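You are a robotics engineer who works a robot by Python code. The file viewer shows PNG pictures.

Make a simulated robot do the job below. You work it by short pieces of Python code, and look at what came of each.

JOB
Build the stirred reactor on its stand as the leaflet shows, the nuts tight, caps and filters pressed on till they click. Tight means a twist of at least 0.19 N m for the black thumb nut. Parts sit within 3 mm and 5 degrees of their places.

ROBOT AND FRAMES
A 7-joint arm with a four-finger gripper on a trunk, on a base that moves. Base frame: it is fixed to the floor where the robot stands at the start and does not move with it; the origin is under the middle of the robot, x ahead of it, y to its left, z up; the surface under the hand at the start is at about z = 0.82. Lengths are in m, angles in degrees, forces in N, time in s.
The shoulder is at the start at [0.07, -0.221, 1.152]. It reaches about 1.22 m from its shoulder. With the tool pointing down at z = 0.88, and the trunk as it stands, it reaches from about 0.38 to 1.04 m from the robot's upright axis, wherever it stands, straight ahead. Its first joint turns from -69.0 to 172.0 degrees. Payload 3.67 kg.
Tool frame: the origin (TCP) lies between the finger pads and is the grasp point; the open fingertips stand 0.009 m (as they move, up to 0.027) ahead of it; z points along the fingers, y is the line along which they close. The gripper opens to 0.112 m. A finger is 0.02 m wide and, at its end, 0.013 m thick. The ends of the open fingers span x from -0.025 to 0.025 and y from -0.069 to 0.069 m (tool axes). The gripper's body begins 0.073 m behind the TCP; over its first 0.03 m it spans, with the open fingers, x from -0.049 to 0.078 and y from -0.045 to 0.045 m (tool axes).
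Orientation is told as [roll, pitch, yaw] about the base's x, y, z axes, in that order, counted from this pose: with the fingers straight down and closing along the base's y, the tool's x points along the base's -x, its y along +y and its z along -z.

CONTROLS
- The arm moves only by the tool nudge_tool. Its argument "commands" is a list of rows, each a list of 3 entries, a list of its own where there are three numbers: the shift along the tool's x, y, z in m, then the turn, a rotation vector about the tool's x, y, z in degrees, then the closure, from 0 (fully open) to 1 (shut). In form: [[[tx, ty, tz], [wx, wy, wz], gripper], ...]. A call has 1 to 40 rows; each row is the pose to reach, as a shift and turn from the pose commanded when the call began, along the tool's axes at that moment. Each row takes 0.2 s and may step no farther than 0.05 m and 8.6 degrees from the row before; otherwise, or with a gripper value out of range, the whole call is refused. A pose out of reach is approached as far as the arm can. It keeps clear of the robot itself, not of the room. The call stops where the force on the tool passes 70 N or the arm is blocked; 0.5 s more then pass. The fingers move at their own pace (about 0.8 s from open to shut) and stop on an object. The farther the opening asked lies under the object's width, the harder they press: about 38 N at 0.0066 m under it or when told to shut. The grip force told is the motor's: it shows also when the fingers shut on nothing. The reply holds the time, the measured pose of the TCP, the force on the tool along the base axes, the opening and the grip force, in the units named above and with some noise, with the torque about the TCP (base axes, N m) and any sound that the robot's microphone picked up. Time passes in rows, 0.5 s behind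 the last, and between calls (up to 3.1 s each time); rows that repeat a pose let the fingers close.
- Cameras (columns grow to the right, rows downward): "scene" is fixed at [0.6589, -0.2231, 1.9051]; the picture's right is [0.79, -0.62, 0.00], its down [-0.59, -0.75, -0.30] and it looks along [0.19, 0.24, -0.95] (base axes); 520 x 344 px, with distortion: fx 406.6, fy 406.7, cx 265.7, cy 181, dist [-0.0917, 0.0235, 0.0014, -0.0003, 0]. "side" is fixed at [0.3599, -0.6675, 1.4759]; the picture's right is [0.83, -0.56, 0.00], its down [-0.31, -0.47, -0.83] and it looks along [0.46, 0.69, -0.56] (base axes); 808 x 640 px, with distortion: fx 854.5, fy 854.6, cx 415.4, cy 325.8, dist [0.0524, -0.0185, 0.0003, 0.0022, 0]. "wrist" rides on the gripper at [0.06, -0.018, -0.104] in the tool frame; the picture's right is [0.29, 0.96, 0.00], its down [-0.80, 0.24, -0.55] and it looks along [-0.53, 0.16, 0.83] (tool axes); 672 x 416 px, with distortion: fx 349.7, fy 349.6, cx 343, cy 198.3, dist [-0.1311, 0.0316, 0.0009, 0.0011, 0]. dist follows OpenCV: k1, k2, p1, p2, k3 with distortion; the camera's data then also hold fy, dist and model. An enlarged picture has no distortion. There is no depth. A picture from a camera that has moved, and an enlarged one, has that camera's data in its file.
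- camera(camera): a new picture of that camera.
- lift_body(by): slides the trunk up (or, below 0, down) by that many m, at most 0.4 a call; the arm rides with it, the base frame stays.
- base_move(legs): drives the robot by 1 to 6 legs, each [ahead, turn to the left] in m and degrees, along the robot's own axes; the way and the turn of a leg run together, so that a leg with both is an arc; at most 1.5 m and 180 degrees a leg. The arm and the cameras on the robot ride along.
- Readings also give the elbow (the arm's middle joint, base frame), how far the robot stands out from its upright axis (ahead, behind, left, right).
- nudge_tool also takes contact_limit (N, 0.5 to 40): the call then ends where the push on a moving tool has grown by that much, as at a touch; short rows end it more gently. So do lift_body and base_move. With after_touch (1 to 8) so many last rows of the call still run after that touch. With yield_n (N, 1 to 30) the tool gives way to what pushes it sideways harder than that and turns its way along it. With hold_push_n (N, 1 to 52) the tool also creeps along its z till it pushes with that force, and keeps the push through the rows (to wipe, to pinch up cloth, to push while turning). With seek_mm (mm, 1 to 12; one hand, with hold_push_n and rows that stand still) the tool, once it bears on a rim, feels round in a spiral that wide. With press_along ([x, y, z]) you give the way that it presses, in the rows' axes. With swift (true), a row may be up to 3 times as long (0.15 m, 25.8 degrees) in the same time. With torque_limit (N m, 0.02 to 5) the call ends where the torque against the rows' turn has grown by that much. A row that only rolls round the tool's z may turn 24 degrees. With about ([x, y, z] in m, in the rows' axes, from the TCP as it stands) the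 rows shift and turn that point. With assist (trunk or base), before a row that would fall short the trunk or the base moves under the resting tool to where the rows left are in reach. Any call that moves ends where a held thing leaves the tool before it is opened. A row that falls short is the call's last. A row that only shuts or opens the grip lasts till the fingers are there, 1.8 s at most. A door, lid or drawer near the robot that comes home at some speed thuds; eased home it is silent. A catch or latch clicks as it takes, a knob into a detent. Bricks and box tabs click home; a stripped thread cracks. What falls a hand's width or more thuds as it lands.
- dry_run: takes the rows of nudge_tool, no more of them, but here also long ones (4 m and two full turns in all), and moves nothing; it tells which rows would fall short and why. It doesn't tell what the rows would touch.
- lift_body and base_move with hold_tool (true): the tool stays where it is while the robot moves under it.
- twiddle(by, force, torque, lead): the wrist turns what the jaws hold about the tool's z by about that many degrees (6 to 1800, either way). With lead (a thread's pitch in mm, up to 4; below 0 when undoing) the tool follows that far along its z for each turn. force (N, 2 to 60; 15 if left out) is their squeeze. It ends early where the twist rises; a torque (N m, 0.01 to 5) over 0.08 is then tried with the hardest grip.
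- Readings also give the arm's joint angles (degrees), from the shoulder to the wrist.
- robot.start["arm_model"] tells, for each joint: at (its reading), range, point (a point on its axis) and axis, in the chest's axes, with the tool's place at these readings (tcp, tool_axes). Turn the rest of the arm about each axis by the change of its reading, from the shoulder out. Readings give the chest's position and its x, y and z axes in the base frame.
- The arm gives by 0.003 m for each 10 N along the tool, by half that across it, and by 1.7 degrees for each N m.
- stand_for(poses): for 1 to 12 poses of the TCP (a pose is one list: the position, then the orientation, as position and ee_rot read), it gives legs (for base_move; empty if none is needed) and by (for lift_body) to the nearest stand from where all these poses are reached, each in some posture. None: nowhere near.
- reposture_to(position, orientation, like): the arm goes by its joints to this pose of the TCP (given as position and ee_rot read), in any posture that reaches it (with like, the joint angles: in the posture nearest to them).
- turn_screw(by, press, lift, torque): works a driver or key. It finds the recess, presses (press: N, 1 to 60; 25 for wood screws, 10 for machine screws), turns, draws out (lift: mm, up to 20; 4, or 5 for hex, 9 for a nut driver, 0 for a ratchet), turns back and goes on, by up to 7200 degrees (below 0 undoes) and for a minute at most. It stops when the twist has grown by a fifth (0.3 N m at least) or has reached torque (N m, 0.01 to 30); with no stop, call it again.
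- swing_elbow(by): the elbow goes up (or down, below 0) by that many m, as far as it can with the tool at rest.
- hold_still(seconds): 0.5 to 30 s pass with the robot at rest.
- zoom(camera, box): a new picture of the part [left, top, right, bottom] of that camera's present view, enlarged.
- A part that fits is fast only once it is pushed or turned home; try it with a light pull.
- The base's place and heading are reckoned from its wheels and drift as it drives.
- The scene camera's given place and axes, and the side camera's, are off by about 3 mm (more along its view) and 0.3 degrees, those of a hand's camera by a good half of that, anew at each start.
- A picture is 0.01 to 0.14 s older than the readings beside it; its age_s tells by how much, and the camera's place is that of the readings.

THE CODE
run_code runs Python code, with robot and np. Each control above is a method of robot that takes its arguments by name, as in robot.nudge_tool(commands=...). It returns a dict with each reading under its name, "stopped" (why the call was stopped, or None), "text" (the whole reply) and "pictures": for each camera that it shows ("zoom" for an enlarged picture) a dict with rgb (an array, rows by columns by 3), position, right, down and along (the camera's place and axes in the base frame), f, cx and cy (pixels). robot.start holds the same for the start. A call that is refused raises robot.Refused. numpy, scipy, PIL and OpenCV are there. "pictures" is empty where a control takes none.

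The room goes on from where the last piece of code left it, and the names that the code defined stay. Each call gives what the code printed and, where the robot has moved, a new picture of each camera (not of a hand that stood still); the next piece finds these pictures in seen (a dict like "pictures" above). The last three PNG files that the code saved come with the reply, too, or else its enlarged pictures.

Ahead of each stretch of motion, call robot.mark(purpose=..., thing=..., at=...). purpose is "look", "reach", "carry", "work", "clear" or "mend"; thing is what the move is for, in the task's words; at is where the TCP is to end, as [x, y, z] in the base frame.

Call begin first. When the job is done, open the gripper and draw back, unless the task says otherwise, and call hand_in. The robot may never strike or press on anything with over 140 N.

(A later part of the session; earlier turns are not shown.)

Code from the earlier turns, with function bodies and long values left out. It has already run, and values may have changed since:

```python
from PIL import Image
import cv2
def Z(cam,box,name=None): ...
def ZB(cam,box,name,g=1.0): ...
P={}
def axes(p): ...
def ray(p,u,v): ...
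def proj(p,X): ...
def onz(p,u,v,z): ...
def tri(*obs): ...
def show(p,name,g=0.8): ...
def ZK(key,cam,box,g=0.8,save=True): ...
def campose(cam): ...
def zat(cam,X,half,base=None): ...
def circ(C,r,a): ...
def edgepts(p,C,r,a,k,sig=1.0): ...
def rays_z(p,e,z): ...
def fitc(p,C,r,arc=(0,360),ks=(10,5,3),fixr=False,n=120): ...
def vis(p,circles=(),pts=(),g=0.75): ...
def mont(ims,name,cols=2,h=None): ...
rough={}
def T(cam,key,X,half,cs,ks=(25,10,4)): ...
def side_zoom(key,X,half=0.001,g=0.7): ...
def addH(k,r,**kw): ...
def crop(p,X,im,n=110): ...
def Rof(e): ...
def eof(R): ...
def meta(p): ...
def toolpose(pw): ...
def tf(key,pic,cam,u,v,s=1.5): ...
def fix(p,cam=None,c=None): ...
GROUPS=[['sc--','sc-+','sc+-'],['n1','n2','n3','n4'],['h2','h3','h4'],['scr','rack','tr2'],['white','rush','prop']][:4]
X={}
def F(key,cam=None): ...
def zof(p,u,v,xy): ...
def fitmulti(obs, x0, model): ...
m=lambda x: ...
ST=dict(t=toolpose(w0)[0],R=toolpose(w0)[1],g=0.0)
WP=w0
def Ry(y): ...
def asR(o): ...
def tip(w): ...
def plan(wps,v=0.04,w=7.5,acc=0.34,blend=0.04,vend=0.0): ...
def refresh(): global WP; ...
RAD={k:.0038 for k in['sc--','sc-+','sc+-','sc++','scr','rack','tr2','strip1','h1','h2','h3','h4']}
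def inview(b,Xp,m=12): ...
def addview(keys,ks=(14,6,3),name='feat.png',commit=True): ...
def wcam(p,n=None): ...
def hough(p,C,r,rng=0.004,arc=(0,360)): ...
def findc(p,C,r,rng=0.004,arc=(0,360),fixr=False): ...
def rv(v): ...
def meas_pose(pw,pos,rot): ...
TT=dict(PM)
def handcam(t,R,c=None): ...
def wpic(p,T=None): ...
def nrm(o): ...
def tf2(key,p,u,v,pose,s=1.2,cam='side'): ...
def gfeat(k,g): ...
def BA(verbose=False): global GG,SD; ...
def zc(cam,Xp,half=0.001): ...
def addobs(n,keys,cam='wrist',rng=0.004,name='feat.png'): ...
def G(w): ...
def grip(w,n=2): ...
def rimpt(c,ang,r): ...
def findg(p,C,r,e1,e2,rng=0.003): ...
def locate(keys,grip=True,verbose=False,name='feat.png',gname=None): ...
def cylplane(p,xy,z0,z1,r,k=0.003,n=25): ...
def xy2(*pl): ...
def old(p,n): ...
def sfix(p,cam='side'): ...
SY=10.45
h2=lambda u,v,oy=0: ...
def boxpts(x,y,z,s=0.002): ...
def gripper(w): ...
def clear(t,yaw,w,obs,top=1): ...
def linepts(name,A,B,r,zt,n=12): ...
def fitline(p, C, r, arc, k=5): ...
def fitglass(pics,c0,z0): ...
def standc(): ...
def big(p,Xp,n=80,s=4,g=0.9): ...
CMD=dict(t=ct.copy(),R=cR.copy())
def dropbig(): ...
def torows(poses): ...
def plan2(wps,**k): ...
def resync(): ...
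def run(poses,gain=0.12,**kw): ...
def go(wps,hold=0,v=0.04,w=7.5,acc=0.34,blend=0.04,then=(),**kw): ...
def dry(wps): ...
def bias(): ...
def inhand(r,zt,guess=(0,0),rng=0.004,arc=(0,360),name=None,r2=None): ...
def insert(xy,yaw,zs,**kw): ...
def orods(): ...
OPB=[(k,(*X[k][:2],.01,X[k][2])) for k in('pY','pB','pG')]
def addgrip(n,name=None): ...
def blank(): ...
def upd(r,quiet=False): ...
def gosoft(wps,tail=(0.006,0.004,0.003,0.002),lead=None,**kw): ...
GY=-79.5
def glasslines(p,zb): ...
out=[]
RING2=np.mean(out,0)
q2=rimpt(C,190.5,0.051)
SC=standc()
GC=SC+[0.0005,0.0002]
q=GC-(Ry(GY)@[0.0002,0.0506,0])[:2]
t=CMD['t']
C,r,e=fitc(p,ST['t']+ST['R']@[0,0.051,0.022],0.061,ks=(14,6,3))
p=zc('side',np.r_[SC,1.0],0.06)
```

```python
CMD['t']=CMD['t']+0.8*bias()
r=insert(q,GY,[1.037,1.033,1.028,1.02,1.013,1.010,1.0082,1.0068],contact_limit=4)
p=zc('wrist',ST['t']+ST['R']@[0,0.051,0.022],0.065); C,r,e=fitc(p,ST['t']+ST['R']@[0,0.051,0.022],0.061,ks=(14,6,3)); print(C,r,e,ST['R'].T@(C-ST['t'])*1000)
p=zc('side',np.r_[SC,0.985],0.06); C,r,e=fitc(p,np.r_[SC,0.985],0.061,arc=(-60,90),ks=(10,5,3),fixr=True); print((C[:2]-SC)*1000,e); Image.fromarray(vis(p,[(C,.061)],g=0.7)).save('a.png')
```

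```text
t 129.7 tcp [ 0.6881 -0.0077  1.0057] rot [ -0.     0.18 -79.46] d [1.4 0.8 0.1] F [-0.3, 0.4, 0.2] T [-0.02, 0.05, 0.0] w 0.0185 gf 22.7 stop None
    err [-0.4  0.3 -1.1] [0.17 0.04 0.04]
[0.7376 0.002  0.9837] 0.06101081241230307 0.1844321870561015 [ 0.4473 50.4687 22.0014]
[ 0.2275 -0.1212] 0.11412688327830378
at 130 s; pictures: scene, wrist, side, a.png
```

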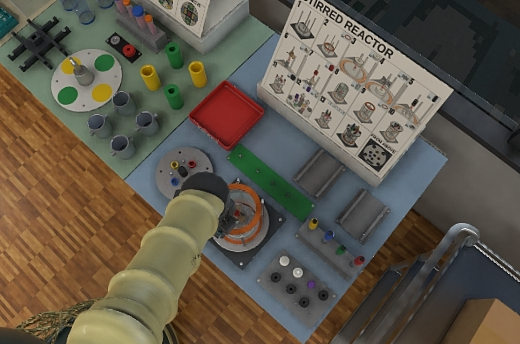

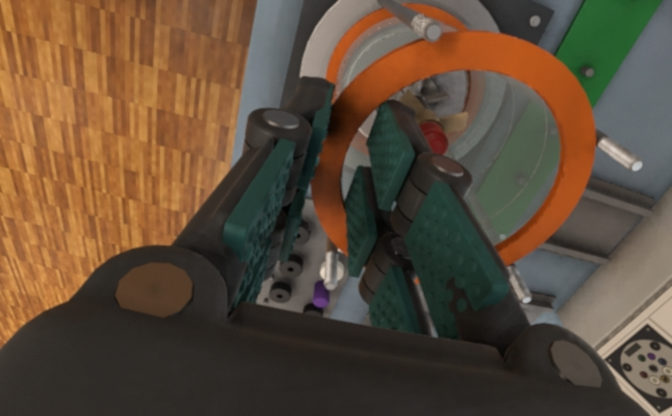

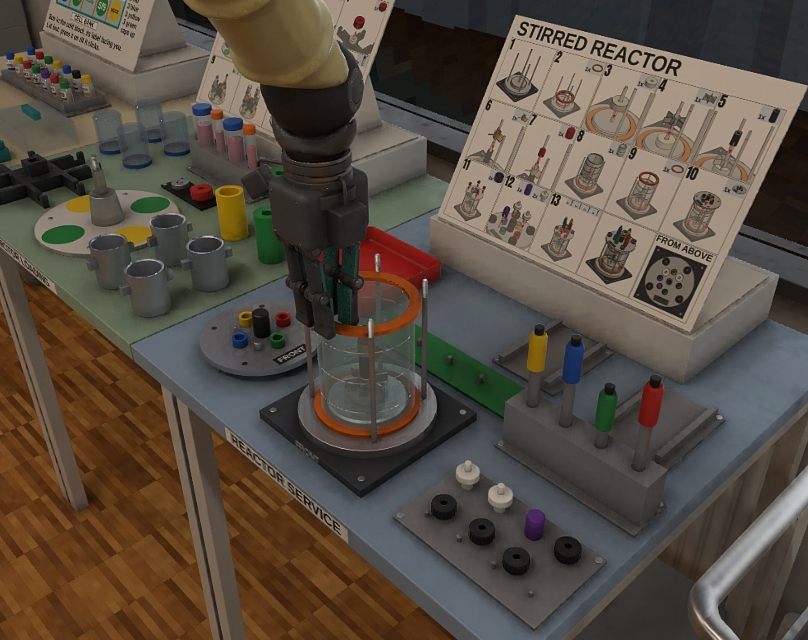

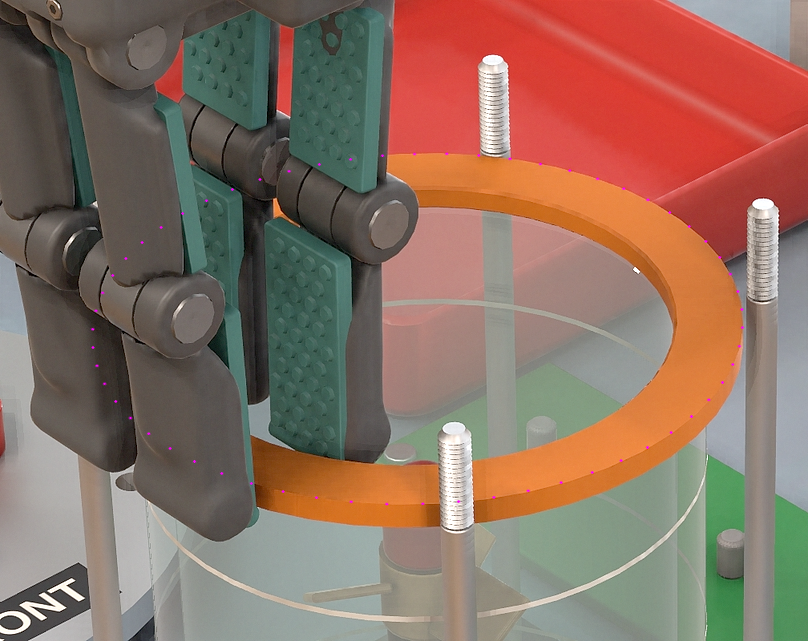

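```python
def lidfit(pts):
    A=np.array([0.066*np.array([np.cos(np.radians(a)),np.sin(np.radians(a))]) for a,_ in pts]); B=np.array([p[:2] for _,p in pts])
    a,b=A-A.mean(0),B-B.mean(0); th=np.arctan2((a[:,0]*b[:,1]-a[:,1]*b[:,0]).sum(),(a*b).sum()); Rm=np.array([[np.cos(th),-np.sin(th)],[np.sin(th),np.cos(th)]])
    c=B.mean(0)-Rm@A.mean(0); return c,np.degrees(th),np.round(np.linalg.norm(A@Rm.T+c-B,axis=1)*1000,2)
LC,LY,e=lidfit([(125,X['h2']),(-125,X['h3']),(-35,X['h4'])]); print(LC,LY,e)
robot.mark(purpose='clear',thing='second orange gasket ring',at=[*q,1.06])
grip(0.028,1)
LP=-12.0
robot.mark(purpose='reach',thing='lid (head plate)',at=[*LC,0.882])
t=CMD['t']
gosoft([([t[0],t[1],1.062],GY,None),([LC[0],LC[1]-0.03,1.05],-30,G(0.036)),([*LC,0.98],LP,None),([*LC,0.925],LP,None)],acc=0.2)
RAD['h1']=.0038; rough['h1']=np.r_[rimpt(LC,LY+35,0.066),X['h2'][2]]; GROUPS[2].append('h1')
addobs(0,['h1'],'side',name=None)
n=locate(['h1','h2','h3','h4','strip0','sc++'],name='feat.png'); print('bias',bias()*1000)
p=zc('side',np.r_[SC,0.985],0.06); C,r,e=fitc(p,np.r_[SC,0.9847],0.061,arc=(-60,200),ks=(10,5,3),fixr=True); print((C[:2]-SC)*1000,e); Image.fromarray(vis(p,[(C,.061)],g=0.7)).save('a.png')
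p=zc('wrist',np.r_[LC,0.85],0.055); P['lidw']=p; Image.fromarray(vis(p,g=0.7)).save('b.png')
```

```text
[0.6995 0.2036] 100.58642938524879 [0.13 0.01 0.13]
t 130.3 tcp [ 0.6881 -0.0081  1.0055] rot [  0.05   0.23 -79.4 ] d [1.3 0.8 0.1] F [-0.1, -0.4, -0.3] T [0.0, -0.01, -0.01] w 0.0281 gf 0.0 stop None
    ['mean force: [0.24, -0.01, -0.03]']
t 134.5 tcp [0.7011 0.2045 0.9248] rot [ -0.19  -0.09 -12.18] d [-0.9 -2.  -0.7] F [-0.2, 0.4, -0.2] T [-0.03, -0.01, -0.02] w 0.0363 gf 0.2 stop None
    err [ 1.6  1.  -0.2] [-0.21 -0.05 -0.18]
h1 [-0.04 -0.01  0.  ] 7.6 0.003 True | 
h1 [0.32 0.68 0.  ] 7.7 0.005 True | h3 [0.23 0.86 0.  ] 7.7 0.004 True | h4 [ 1.57 -1.68  0.  ] 7.6 0.092 False | strip0 [0.13 0.88 0.  ] 7.7 0.033 True | sc++ [ 1.87 -1.2   0.  ] 7.7 0.127 False | 
side screws 0 [-0.5 -0.5]
cost 71.5 n 217 wrist [ 1.7646 -0.4048  0.554 ] [-0.2226 -0.0727 -0.087 ] sd [0.11 0.36 0.56]
plate screw [ 0.8378 -0.1219  0.826 ] pose errs {18: [np.float64(-0.2), np.float64(-0.2), np.float64(-0.4)], 19: [np.float64(0.0), np.float64(0.7), np.float64(0.7)], 20: [np.float64(-0.2), np.float64(-0.1), np.float64(-0.4)], 21: [np.float64(-0.3), np.float64(-0.6), np.float64(0.1)]}
tool [0.7009 0.2039 0.9249] [ -0.2   -0.09 -12.19]
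bias [ 1.1413  0.2241 -0.0835]
[-0.2266 -1.2508] 0.09098373126665768
at 135 s; pictures: scene, wrist, side, feat.png, a.png, b.png
```

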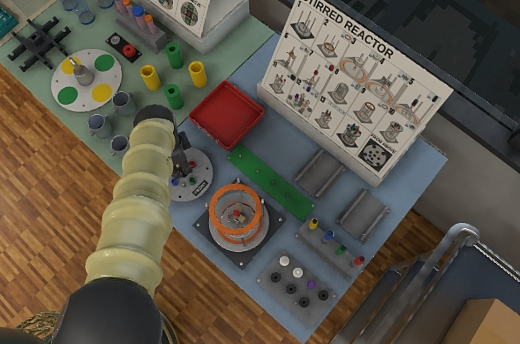

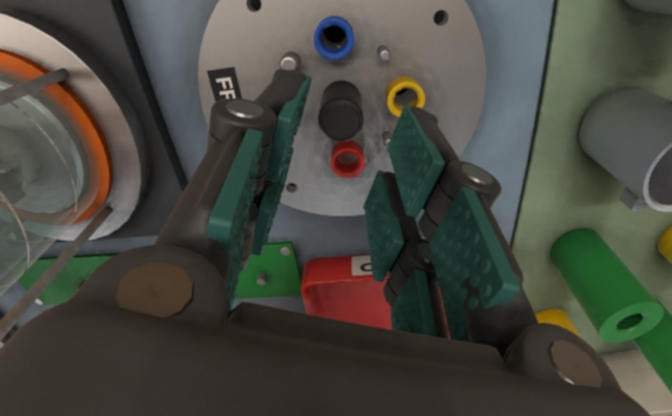

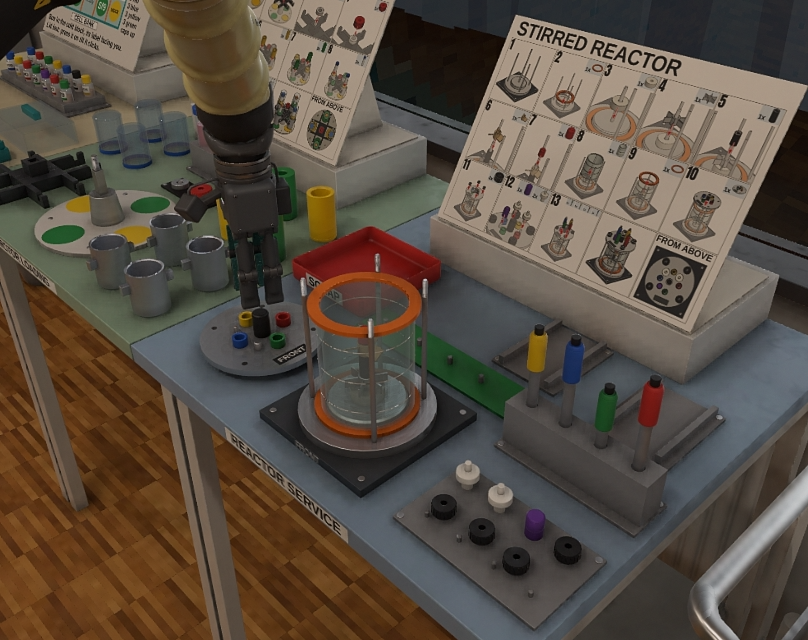

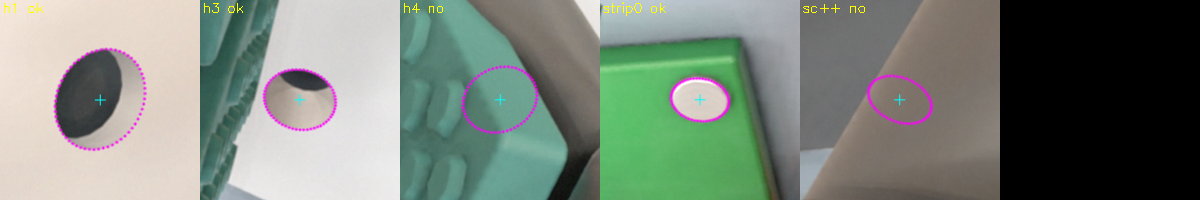

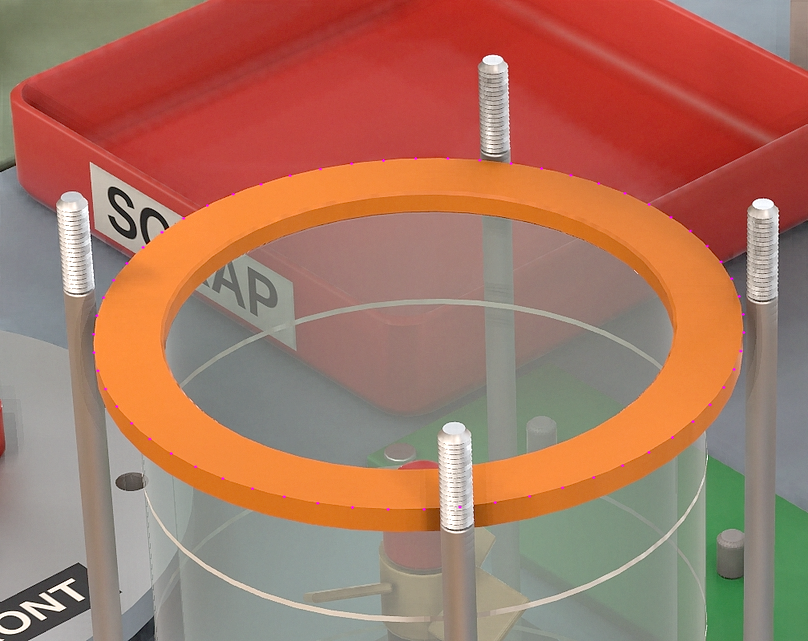

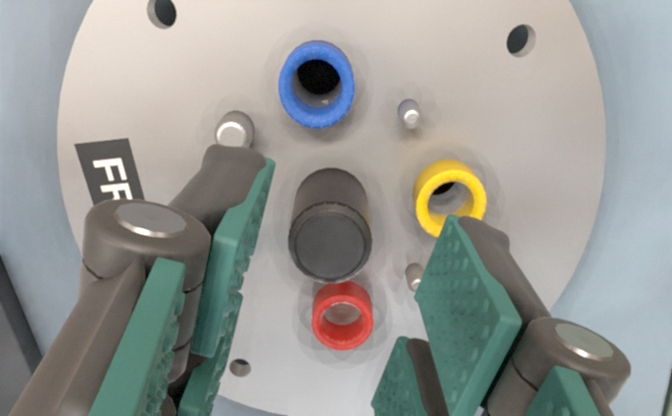

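```python
LC,LY,e=lidfit([(125,X['h2']),(-125,X['h3']),(-35,X['h4']),(35,X['h1'])]); LZ=X['h1'][2]; print(LC,LY,LZ,e)
s=sfix(P['z_lid']); w=P['lidw']; w0_=old(P['w_st'],0)
def lf(Q): d=Q[:2]-LC; return np.round([np.hypot(*d)*1000,(np.degrees(np.arctan2(d[1],d[0]))-LY+180)%360-180,(Q[2]-LZ)*1000],2)
for k,o in{'blue':((280,375),(316,88)),'yellow':((321,249),(450,203)),'red':((542,253),(342,322)),'knob':((404,229),(329,247)),'nipple':((387,411),(231,134)),'barb1':((256,319),(411,117))}.items():
    Q,e=tri((s,*o[0]),(w,*o[1])); print(k,lf(Q),e)
print('green',lf(onz(s,509,376,LZ+0.014)))
print('barb2',lf(onz(w0_,609,265,LZ+0.012)),'barb1',lf(onz(w0_,639,199,LZ+0.012)))
ims=[]
for k,a,r,hh in[('blue',77.1,.0095,.014),('nipple',128.6,.003,.011),('barb1',25.7,.002,.012)]:
    C=np.r_[rimpt(LC,LY+a,0.035),LZ+hh]; p=zc('wrist',C,0.012); ims.append(vis(p,pts=[C])); P['l_'+k]=p
C=np.r_[LC,LZ+.035]; p=zc('wrist',C,0.015); ims.append(vis(p,[(C,.011)],pts=[C],g=0.5))
mont(ims,'a.png')
p=zc('side',np.r_[LC,LZ+0.01],0.02); Image.fromarray(cv2.resize(vis(p)[120:520,150:650],None,fx=2,fy=2,interpolation=cv2.INTER_CUBIC)).save('b.png'); P['ls']=p
```

```text
[0.6996 0.2037] 100.58379169977023 0.8387807838263382 [0.14 0.02 0.16 0.03]
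blue [33.94 90.05 12.35] [0.1325 0.1325]
yellow [33.52  0.94 12.53] [0.488 0.488]
red [ 34.04 -90.11  11.61] [0.3805 0.3805]
knob [   0.3  -124.82   33.55] [0.1225 0.1225]
nipple [ 34.39 134.6   10.54] [0.5316 0.5316]
barb1 [33.86 45.22 10.13] [0.1826 0.1826]
green [ 35.71 178.96  14.  ]
barb2 [ 33.   -46.48  12.  ] barb1 [33.21 48.03 12.  ]
at 135 s; pictures: a.png, b.png
```

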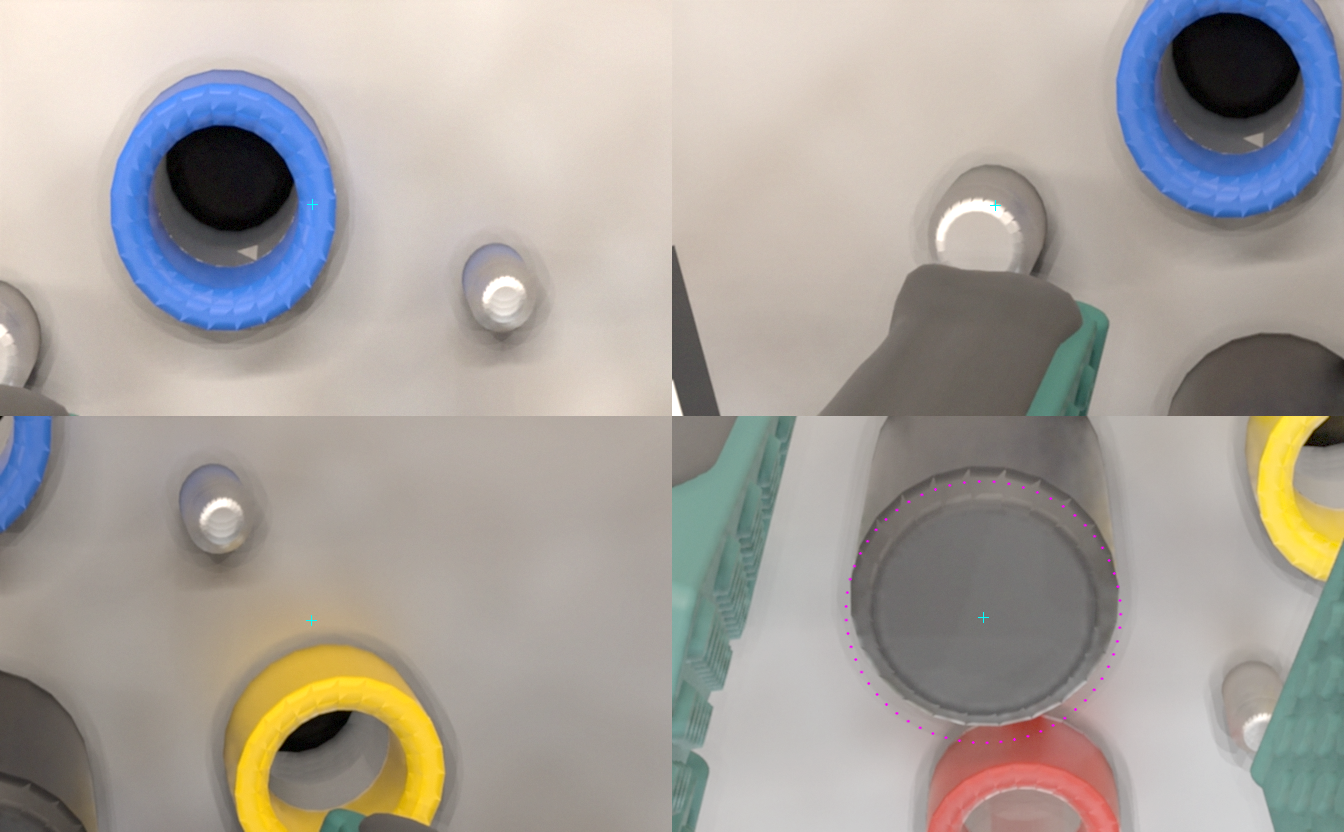

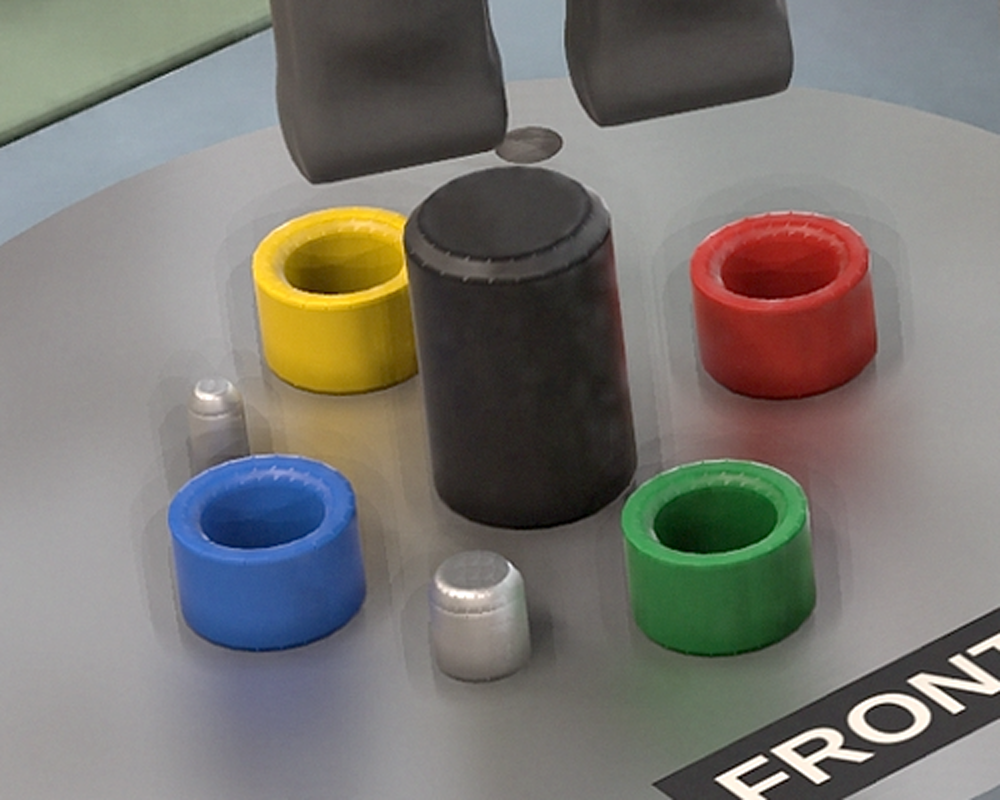

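```python
CMD['t']=CMD['t']+0.8*bias()
gosoft([([*LC,0.881],LP,None)],v=0.015,acc=0.6)
h=inhand(0.009,0.881-LZ-0.0335)
n=locate(['h1','h2','h3','h4','strip0'],name=None)
print('knob in tool',ST['R'].T@(np.r_[LC,LZ+.0335]-ST['t'])*1000)
blank()
```

```text
t 136.4 tcp [0.6995 0.2037 0.8814] rot [ -0.04  -0.09 -12.24] d [-0.1 -1.2 -0.9] F [0.3, 0.3, -0.1] T [-0.05, 0.0, 0.02] w 0.0363 gf 0.0 stop None
    err [-0.1 -0.   0.4] [-0.06 -0.08 -0.24]
in hand [-0.15  0.8   8.72] D 18.12 e 0.068
h1 [-0.38  0.23  0.  ] 7.7 0.011 True | h2 [-0.41  0.21  0.  ] 7.7 0.011 True | h3 [-0.31 -0.03  0.  ] 7.7 0.008 True | h4 [-1.41 -2.54  0.  ] 7.5 0.105 False | strip0 [-0.12 -0.1   0.  ] 7.8 0.039 True | 
side screws 0 [ 1.4 -1.2]
cost 72.6 n 221 wrist [ 1.7549 -0.3985  0.5526] [-0.2188 -0.0691 -0.0926] sd [0.1  0.36 0.55]
plate screw [ 0.8377 -0.1219  0.8259] pose errs {19: [np.float64(0.0), np.float64(0.7), np.float64(0.7)], 20: [np.float64(-0.2), np.float64(-0.1), np.float64(-0.4)], 21: [np.float64(-0.3), np.float64(-0.6), np.float64(0.2)], 22: [np.float64(0.3), np.float64(-0.1), np.float64(-0.1)]}
tool [0.6998 0.2036 0.8813] [ -0.05  -0.08 -12.21]
knob in tool [0.2681 0.0485 9.0583]
at 136 s; pictures: scene, wrist, side, none.png
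```

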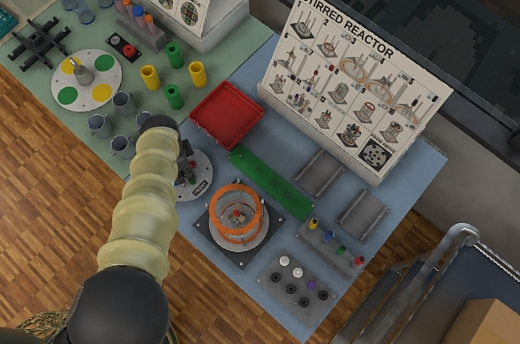

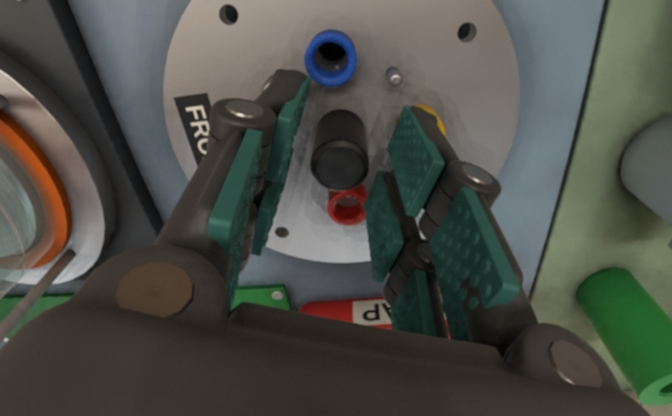

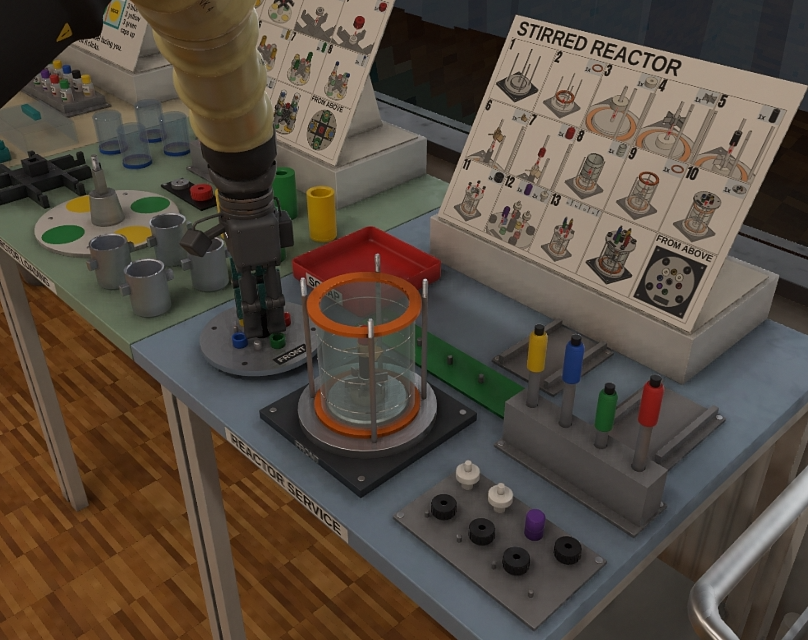

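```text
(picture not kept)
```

```python
yw=eof(ST['R'])[2]
grip(0.009,2)
PLY=yw+(SY-LY); print(PLY)
def lid_inhand(name=None):
    t,R=ST['t'],ST['R']; out=[]; ims=[]
    for a in(35,125,-125):
        ang=np.radians(LY-yw+a); h0=Ry(0).T@np.array([0.066*np.cos(ang),0.066*np.sin(ang),-LIDZ]); C0=t+R@h0
        if not inview(WP,C0,6): continue
        p=zc('wrist',C0,0.008); C,r,e=findc(p,C0,0.0038); hh=R.T@(C-t); print(a,np.round((hh-h0)*1000,2),round(r*2000,2),round(e,3))
        if e<0.05: out.append((a,C))
        ims.append(vis(p,[(C,r)]))
    if name: mont(ims,name,cols=3)
    return out
LIDZ=0.8813-LZ
o=lid_inhand()
robot.mark(purpose='carry',thing='lid (head plate)',at=[*SC,1.035])
if ST['r']['grip_force']>25:
    t=CMD['t']
    gosoft([([t[0],t[1],0.93],LP,None),([t[0],t[1],1.095],-45,None),([SC[0]-0.002,SC[1]+0.01,1.098],PLY,None),([*SC,1.069],PLY,None)],v=0.03,w=7,acc=0.2,blend=0.035)
    n=locate([],name=None); print('bias',bias()*1000)
    o=lid_inhand('b.png'); print(lidfit(o),SC,SY)
    p=zc('side',np.r_[SC,1.01],0.07); Image.fromarray(vis(p,g=0.7)).save('a.png'); P['lh']=p
```

```text
t 137.3 tcp [0.6996 0.2037 0.8811] rot [ -0.04  -0.09 -12.14] d [-0.1 -1.2 -0.9] F [0.1, -1.1, 1.1] T [-0.01, -0.01, 0.08] w 0.0187 gf 38.5 stop None
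    ['mean force: [0.23, -0.14, 0.1]']
-102.34437448581966
35 [ 0.2  0.3 -0. ] 7.73 0.015
125 [ 0.48  0.07 -0.  ] 7.7 0.01
-125 [-1.01  4.11 -0.  ] 7.46 0.115
t 142.6 tcp [0.737  0.0019 1.0679] rot [   0.26   -0.09 -102.38] d [0.1 2.1 2.2] F [0.5, -0.1, -6.2] T [-0.02, 0.02, 0.01] w 0.0187 gf 37.8 stop None

side screws 1 [1.  1.4]
cost 72.7 n 222 wrist [ 1.7575 -0.4014  0.5559] [-0.2192 -0.0699 -0.0917] sd [0.1  0.36 0.55]
plate screw [ 0.8377 -0.1219  0.8259] pose errs {20: [np.float64(-0.3), np.float64(-0.1), np.float64(-0.3)], 21: [np.float64(-0.4), np.float64(-0.6), np.float64(0.2)], 22: [np.float64(0.3), np.float64(-0.1), np.float64(-0.1)], 23: [np.float64(0.2), np.float64(-0.1), np.float64(-0.2)]}
tool [0.7371 0.0018 1.0677] [   0.26   -0.09 -102.38]
bias [-0.5905  0.6262 -1.2896]
35 [0.11 0.46 0.  ] 7.73 0.007
125 [ 0.71  0.2  -0.  ] 7.69 0.01
-125 [-1.18  4.15  0.02] 7.56 0.124
(array([0.7374, 0.002 ]), np.float64(10.016505288758815), array([0.06, 0.06])) [0.7377 0.0012] 10.45
at 143 s; pictures: scene, wrist, side, a.png
```

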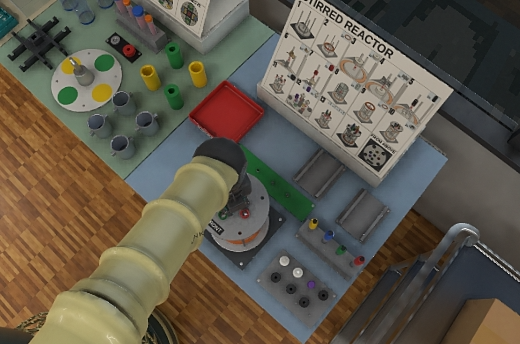

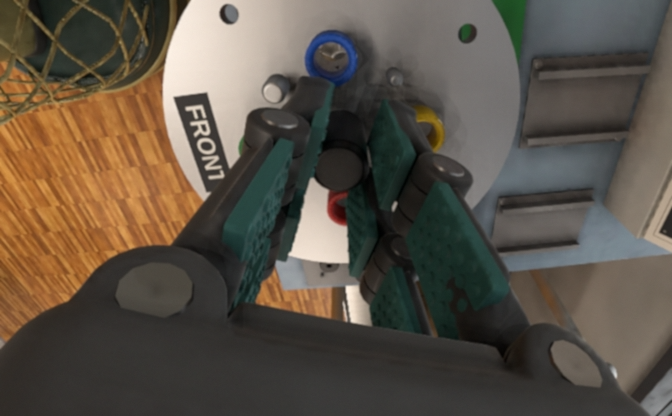

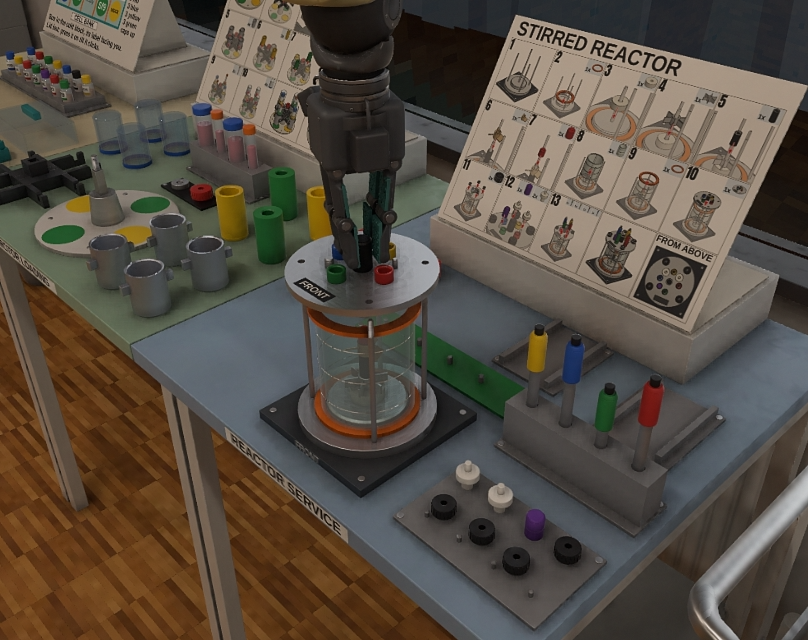

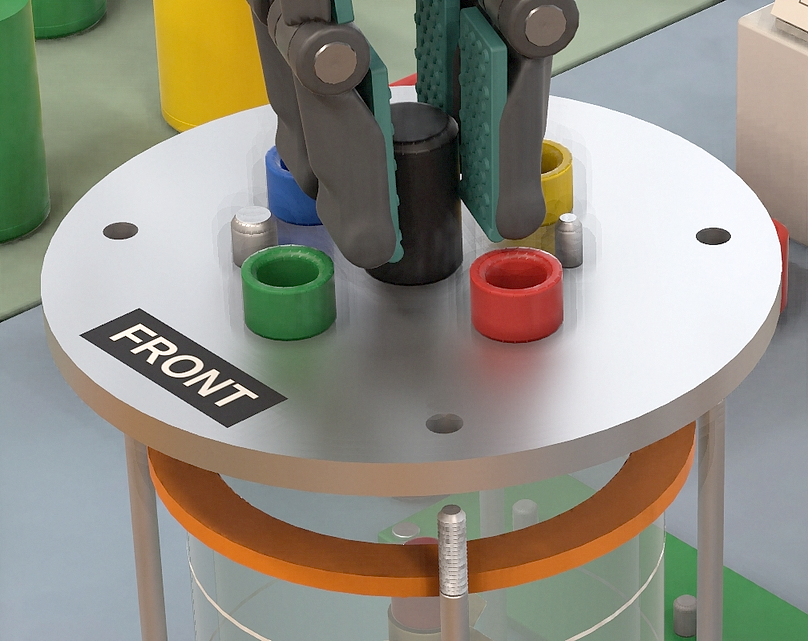

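```python
addobs(n,['t--'],'side',rng=0.001,name=None); BA(); ST['t'],ST['R']=TT[n]
AN={'--':-125,'-+':125,'+-':-35,'++':35}
RC_,RY_,e=lidfit([(a,X['t'+k]) for k,a in AN.items() if 't'+k in X]); print('rods',RC_,RY_,e,[X['t'+k] for k in AN if 't'+k in X])
def lid_side(z):
    out=[]
    for a in(125,-125,-35):
        C0=np.r_[rimpt(SC,SY+a,0.066),z]; p=zc('side',C0,0.01); C,r,e=findc(p,C0,0.0038,0.003); out.append((a,C)); print(a,np.round((C-C0)*1000,2),round(r*2000,2),round(e,3))
    return out
for dz in(0,0.001):
    z=ST['t'][2]-LIDZ+dz; c,y,e=lidfit(lid_side(z)); print(z,(c-RC_)*1000,y-RY_,e)
print(lidfit(o)); blank()
```

```text
t-- [0.32 0.16 0.  ] 3.9 0.004 True | 
cost 72.7 n 223 wrist [ 1.7575 -0.4014  0.5559] [-0.2192 -0.0699 -0.0917] sd [0.1  0.36 0.55]
plate screw [ 0.8377 -0.1219  0.8259] pose errs {20: [np.float64(-0.3), np.float64(-0.1), np.float64(-0.3)], 21: [np.float64(-0.4), np.float64(-0.6), np.float64(0.2)], 22: [np.float64(0.3), np.float64(-0.1), np.float64(-0.1)], 23: [np.float64(0.2), np.float64(-0.1), np.float64(-0.2)]}
rods [0.7376 0.0013] 10.573364143921504 [0.13 0.08 0.14 0.08] [array([ 0.7102, -0.0589,  1.0042]), array([0.6904, 0.0475, 1.0042]), array([ 0.7978, -0.0259,  1.0042]), array([0.7838, 0.0484, 1.0042])]
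125 [-0.24  0.34  0.  ] 7.67 0.003
-125 [-0.68  0.61  0.  ] 7.69 0.019
-35 [0.22 0.9  0.  ] 7.68 0.005
1.025191134474337 [-0.0879  0.4799] -0.05128539411345656 [0.24 0.51 0.48]
125 [-0.95 -1.2   0.  ] 7.66 0.005
-125 [-1.48 -0.77  0.  ] 7.66 0.007
-35 [-0.78 -0.55  0.  ] 7.66 0.003
1.0261911344743369 [-0.9164 -0.9794] -0.07328675351766911 [0.37 0.46 0.37]
(array([0.7374, 0.002 ]), np.float64(10.016505288758815), array([0.06, 0.06]))
at 143 s; pictures: none.png
```

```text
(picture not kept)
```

```python
SC=RC_.copy(); SY=RY_; RODS={k:X['t'+k][:2].copy() for k in AN}
CMD['t']=np.r_[SC+[-0.00015,0.0006],ST['t'][2]]
PLY2=eof(CMD['R'])[2]+0.3
r=insert(SC,PLY2,[1.064,1.060,1.057,1.0545,1.052,1.049,1.044,1.040,1.037,1.035,1.0335],contact_limit=8)
p=zc('side',np.r_[SC,0.995],0.07); Image.fromarray(vis(p,g=0.7)).save('a.png'); P['lh']=p
```

```text
t 145.1 tcp [0.7375 0.0014 1.0339] rot [  -0.06    0.06 -102.07] d [-0.2  1.  -0.9] F [-0.4, -0.3, -4.5] T [0.02, -0.03, -0.01] w 0.0187 gf 37.8 stop None
at 145 s; pictures: scene, wrist, side, a.png
```

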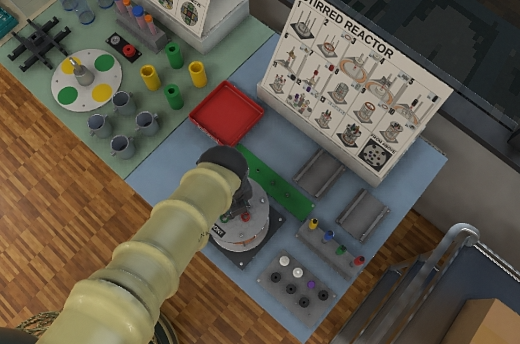

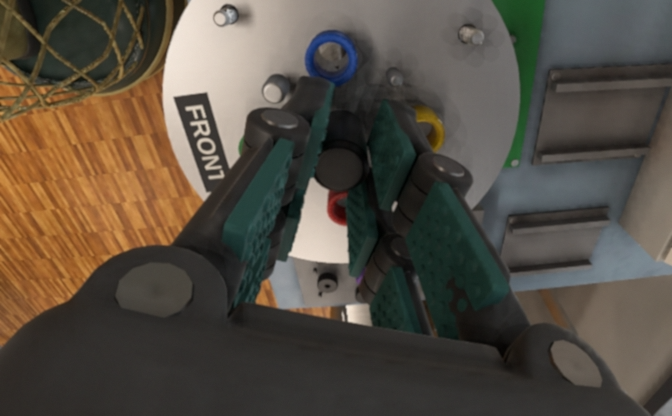

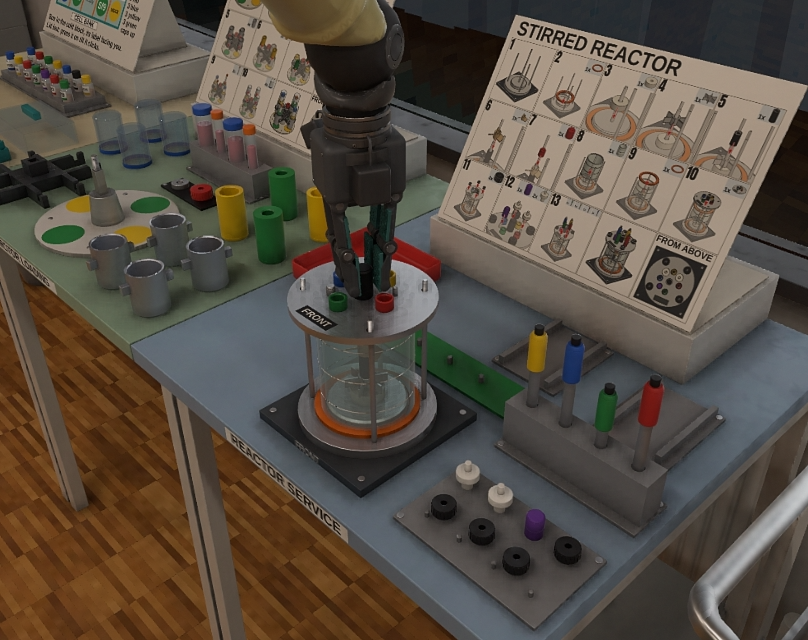

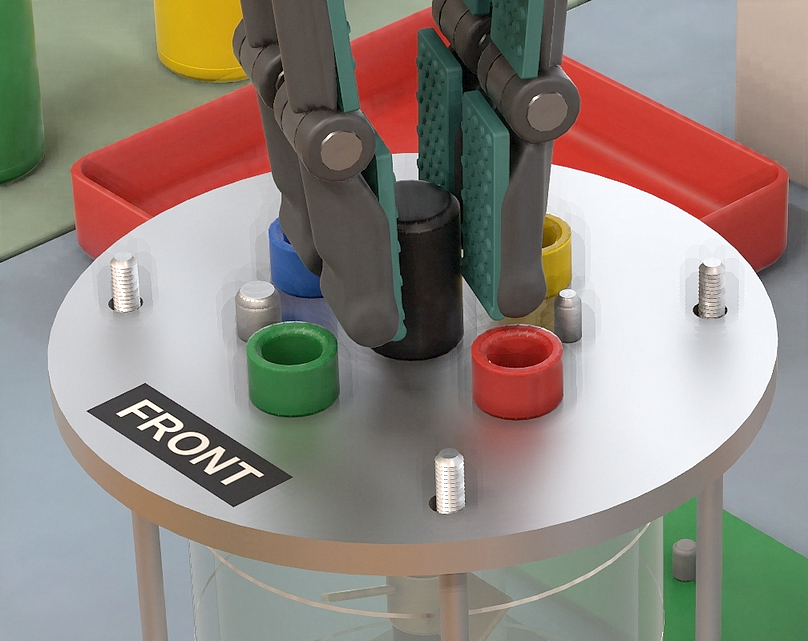

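```python
r=insert(SC,PLY2,[1.032,1.0308,1.0308,1.0308])
for k in AN: pass
n=locate(['t-+','t++'],name=None); print('lid top',ST['t'][2]-LIDZ)
p=zc('side',np.r_[SC,0.992],0.07); C,r,e=fitc(p,np.r_[SC,0.9915],0.08,ks=(8,4,3),arc=(-50,170),fixr=True); print((C[:2]-SC)*1000,e)
k='--'; p=zc('side',X['t'+k],0.01); Image.fromarray(big(p,X['t'+k]-[0,0,0.006],60,6,1.2)).save('a.png'); print(p['f'],np.linalg.norm(X['t'+k]-p['position']))
```

```text
t 146.0 tcp [0.7374 0.0002 1.0341] rot [   0.      0.14 -102.09] d [-0.4 -0.6 -0.7] F [1.0, 2.5, -3.4] T [0.03, -0.02, -0.02] w 0.0187 gf 38.5 stop None
    ['mean force: [1.02, 2.32, -2.5]']
t-+ [ 0.22 -0.69  0.  ] 4.0 0.006 True | t++ [ 0.06 -0.63  0.  ] 3.9 0.009 True | 
side screws 1 [-4.9 -1.7]
cost 73.9 n 226 wrist [ 1.7468 -0.3966  0.5422] [-0.2159 -0.066  -0.0939] sd [0.1  0.36 0.55]
plate screw [ 0.8377 -0.1219  0.8259] pose errs {21: [np.float64(-0.3), np.float64(-0.6), np.float64(0.2)], 22: [np.float64(0.3), np.float64(-0.1), np.float64(-0.1)], 23: [np.float64(0.2), np.float64(-0.2), np.float64(-0.2)], 24: [np.float64(-0.2), np.float64(0.6), np.float64(0.1)]}
tool [0.7372 0.0008 1.0342] [   0.02    0.14 -102.1 ]
lid top 0.9916893928357359
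[0.1745 0.548 ] 0.05753592536848762
5123.1 0.8453262454103355
at 146 s; pictures: scene, wrist, side, a.png
```

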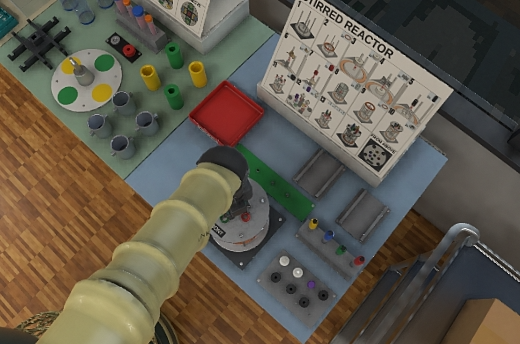

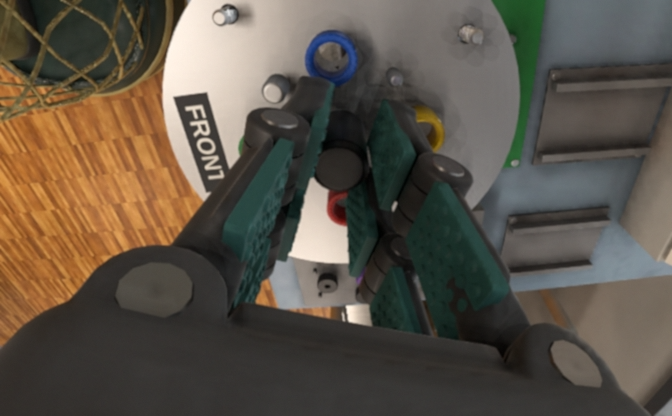

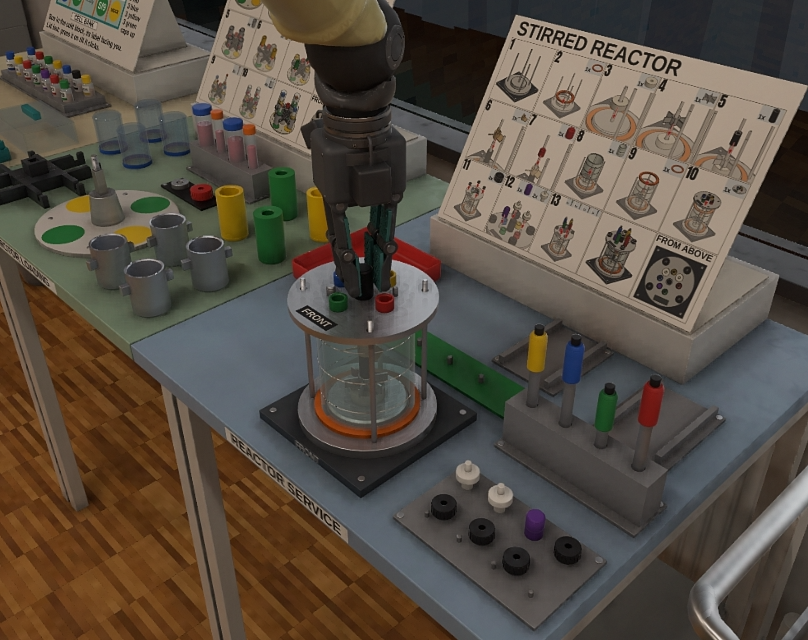

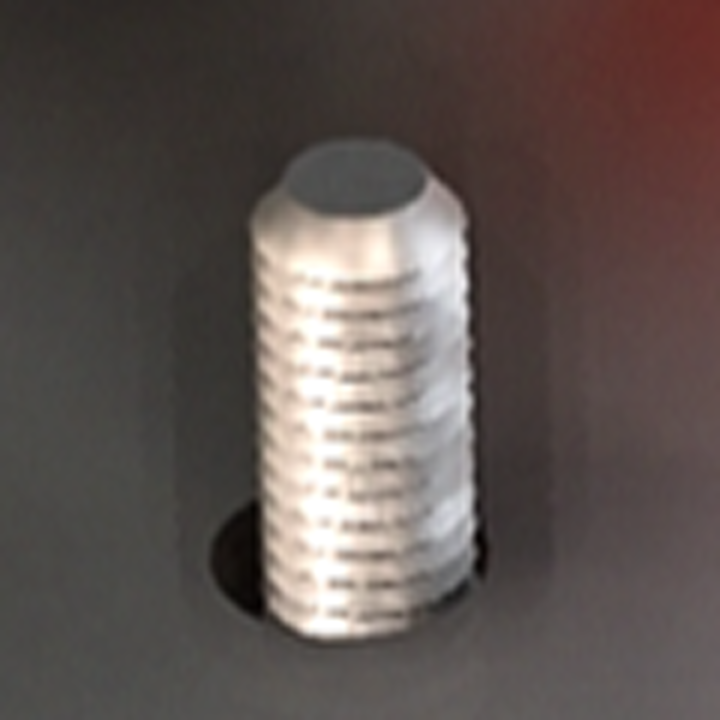

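```python
s,w=sfix(P['s_nt']),old(P['w_nt'],0)
for k,(a,b) in {'f1':((291,45),(511,348)),'f2':((409,126),(391,333)),'pur':((531,233),(272,312))}.items():
    rough[k],e=tri((s,*a),(w,*b)); print(k,rough[k],e)
s=sfix(P['z_nt'])
def frontz(p,u,v,c,r):
    o,d=ray(p,u,v); a=d[0]**2+d[1]**2; b=2*np.dot(d[:2],o[:2]-c[:2]); cc=np.sum((o[:2]-c[:2])**2)-r*r; t=(-b-np.sqrt(b*b-4*a*cc))/(2*a); return (o+t*d)[2]
print('nut',fitc(s,X['n2'],0.012,ks=(6,3)),[frontz(s,357,v,X['n2'],0.012) for v in(435,486)])
f=rough['f2']; print('filter',fitc(s,np.r_[f[:2],0.847],0.012,ks=(12,6,3),arc=(-60,130)),[frontz(s,468,v,f,0.012) for v in(233,262)],frontz(s,464,292,f,0.0058),frontz(s,472,184,f,0.0037))
f=rough['pur']; print('purple',[frontz(s,672,v,f,0.009) for v in(352,404,454)],np.linalg.norm(f-s['position'])/s['f']*116)
ONUT={k:(k,(*X[k][:2],.0127,.841)) for k in('n1','n2','n3','n4')}
OFIL=[(k,(*rough[k][:2],.012,.848)) for k in('f1','f2')]+[(k+'tip',(*rough[k][:2],.004,.858)) for k in('f1','f2')]+[('pur',(*rough['pur'][:2],.009,.851))]
OPB=[(k,(*X[k][:2],.01,X[k][2])) for k in('pY','pB','pG')]+[('pR',(0.8895,-0.269,.01,.993))]
OST=[('lid',(*SC,.08,1.0)),('rod',(*RODS['--'],.013,1.01))]
ORK=linepts('rack',(0.848,-0.125),(0.877,-0.285),.002,.879,20)
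for i,k in enumerate(('n1','n2','n3','n4')):
    ob=[ONUT[j] for j in('n1','n2','n3','n4')[i+1:]]+OFIL+OPB+OST+ORK
    print(k,[(y,*clear(np.r_[X[k][:2],0.8608],y,0.033,ob)[0]) for y in range(-90,31,15)])
blank()
```

```text
f1 [ 0.7665 -0.1541  0.8588] [0.0551 0.0551]
f2 [ 0.7747 -0.198   0.8582] [0.492 0.492]
pur [ 0.7821 -0.2429  0.8509] [0.4079 0.4079]
nut (array([ 0.7352, -0.22  ,  0.841 ]), np.float64(0.012393007533617538), np.float64(0.0686732618880451)) [np.float64(0.8405338975848263), np.float64(0.8284999502190902)]
filter (array([ 0.7747, -0.1987,  0.847 ]), np.float64(0.012407189237991976), np.float64(0.04775527559968112)) [np.float64(0.8452264289091063), np.float64(0.8383800386902529)] 0.824650827511393 0.8482701831980355
purple [np.float64(0.8494038117894315), np.float64(0.8373368579662586), np.float64(0.8254331126991853)] 0.019569777998393458
n1 [(-90, np.float64(2.0), 'f1'), (-75, np.float64(5.4), 'f1'), (-60, np.float64(5.5), 'f1'), (-45, np.float64(2.5), 'f1'), (-30, np.float64(-2.9), 'f1'), (-15, np.float64(0.1), 'n2'), (0, np.float64(4.8), 'n2'), (15, np.float64(7.0), 'n2'), (30, np.float64(4.7), 'n2')]
n2 [(-90, np.float64(-2.2), 'f2'), (-75, np.float64(2.1), 'f2'), (-60, np.float64(4.0), 'f2'), (-45, np.float64(-1.1), 'n3'), (-30, np.float64(-4.1), 'n3'), (-15, np.float64(-4.4), 'f2'), (0, np.float64(2.3), 'f2'), (15, np.float64(4.1), 'n3'), (30, np.float64(0.7), 'n3')]
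n3 [(-90, np.float64(3.1), 'pur'), (-75, np.float64(1.7), 'n4'), (-60, np.float64(2.4), 'n4'), (-45, np.float64(7.5), 'pur'), (-30, np.float64(2.6), 'pur'), (-15, np.float64(0.9), 'pur'), (0, np.float64(7.6), 'pur'), (15, np.float64(5.6), 'n4'), (30, np.float64(0.8), 'n4')]
n4 [(-90, np.float64(8.7), 'pur'), (-75, np.float64(11.9), 'pur'), (-60, np.float64(5.1), 'pur'), (-45, np.float64(0.0), 'pur'), (-30, np.float64(-6.5), 'pur'), (-15, np.float64(-1.5), 'pur'), (0, np.float64(1.9), 'pur'), (15, np.float64(2.7), 'pur'), (30, np.float64(0.3), 'pur')]
at 146 s; pictures: none.png
```

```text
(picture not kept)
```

```python
LIDT=0.9919
robot.mark(purpose='clear',thing='lid (head plate)',at=[*SC,1.075])
CMD['t']=np.r_[SC,1.0335]+[0,0,-0.0027]*np.array([0,0,1]); 
t=CMD['t']+[0,0,0.002]
run([(t,CMD['R'],G(0.02)),(t,CMD['R'],G(0.031)),(t,CMD['R'],G(0.031))])
CMD['t']=ST['t'].copy()
def to_nut(k,yaw,marks):
    c=X[k][:2]; t=CMD['t']; robot.mark(purpose='reach',thing='black thumb nut',at=[*c,0.861])
    y0=eof(CMD['R'])[2]
    gosoft([([t[0],t[1],1.078],y0,None),([*c,1.07],y0+0.75*(yaw-y0),G(0.031)),([*c,0.96],yaw,None),([*c,0.879],yaw,None)],acc=0.25,blend=0.04)
    n=locate(marks,name=None); print('bias',bias()*1000,'nut in tool',ST['R'].T@(X[k]-ST['t'])*1000)
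to_nut('n1',12,['n1','n2','n3','scr','sc--','rack'])
p=zc('side',np.r_[SC,0.992],0.07); Image.fromarray(vis(p,g=0.7)).save('a.png')
```

```text
t 146.7 tcp [0.7373 0.0001 1.0343] rot [  -0.05    0.14 -102.1 ] d [ 0.3 -1.2 -1.4] F [0.0, -0.3, -0.4] T [-0.01, 0.0, -0.01] w 0.0304 gf 0.0 stop None
    ['mean force: [-0.05, 0.08, 0.01]']
    err [-0.3 -1.2  1.5] [ 0.15  0.02 -0.06]
t 152.3 tcp [ 0.7233 -0.172   0.8773] rot [ 0.11  0.18 11.93] d [-0.4  0.8  0.1] F [0.0, -0.1, 0.9] T [-0.02, 0.01, -0.02] w 0.0304 gf 0.2 stop None
    err [ 0.3  0.8 -1.7] [ 0.07  0.2  -0.07]
n1 [-0.41  0.47  0.  ] 6.7 0.013 True | n2 [-1.2   1.24  0.  ] 6.9 0.076 False | n3 [-0.42  0.54  0.  ] 6.7 0.02 True | scr [-0.43  0.53  0.  ] 7.5 0.024 True | sc-- [-0.57  0.58  0.  ] 7.6 0.025 True | rack [-0.73  0.55  0.  ] 7.7 0.03 True | 
side screws 4 [1.2 2.4]
cost 78.6 n 235 wrist [ 1.7581 -0.3778  0.6449] [-0.2145 -0.0758 -0.09  ] sd [0.1  0.36 0.55]
plate screw [ 0.8377 -0.1219  0.8259] pose errs {22: [np.float64(0.3), np.float64(-0.1), np.float64(-0.1)], 23: [np.float64(0.2), np.float64(-0.2), np.float64(-0.2)], 24: [np.float64(-0.2), np.float64(0.7), np.float64(0.2)], 25: [np.float64(0.3), np.float64(-0.5), np.float64(-0.1)]}
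tool [ 0.7236 -0.1725  0.8773] [ 0.08  0.08 11.89]
bias [ 0.5416  0.2273 -1.5406] nut in tool [ 0.607  -0.2247 36.2862]
at 152 s; pictures: scene, wrist, side, a.png
```

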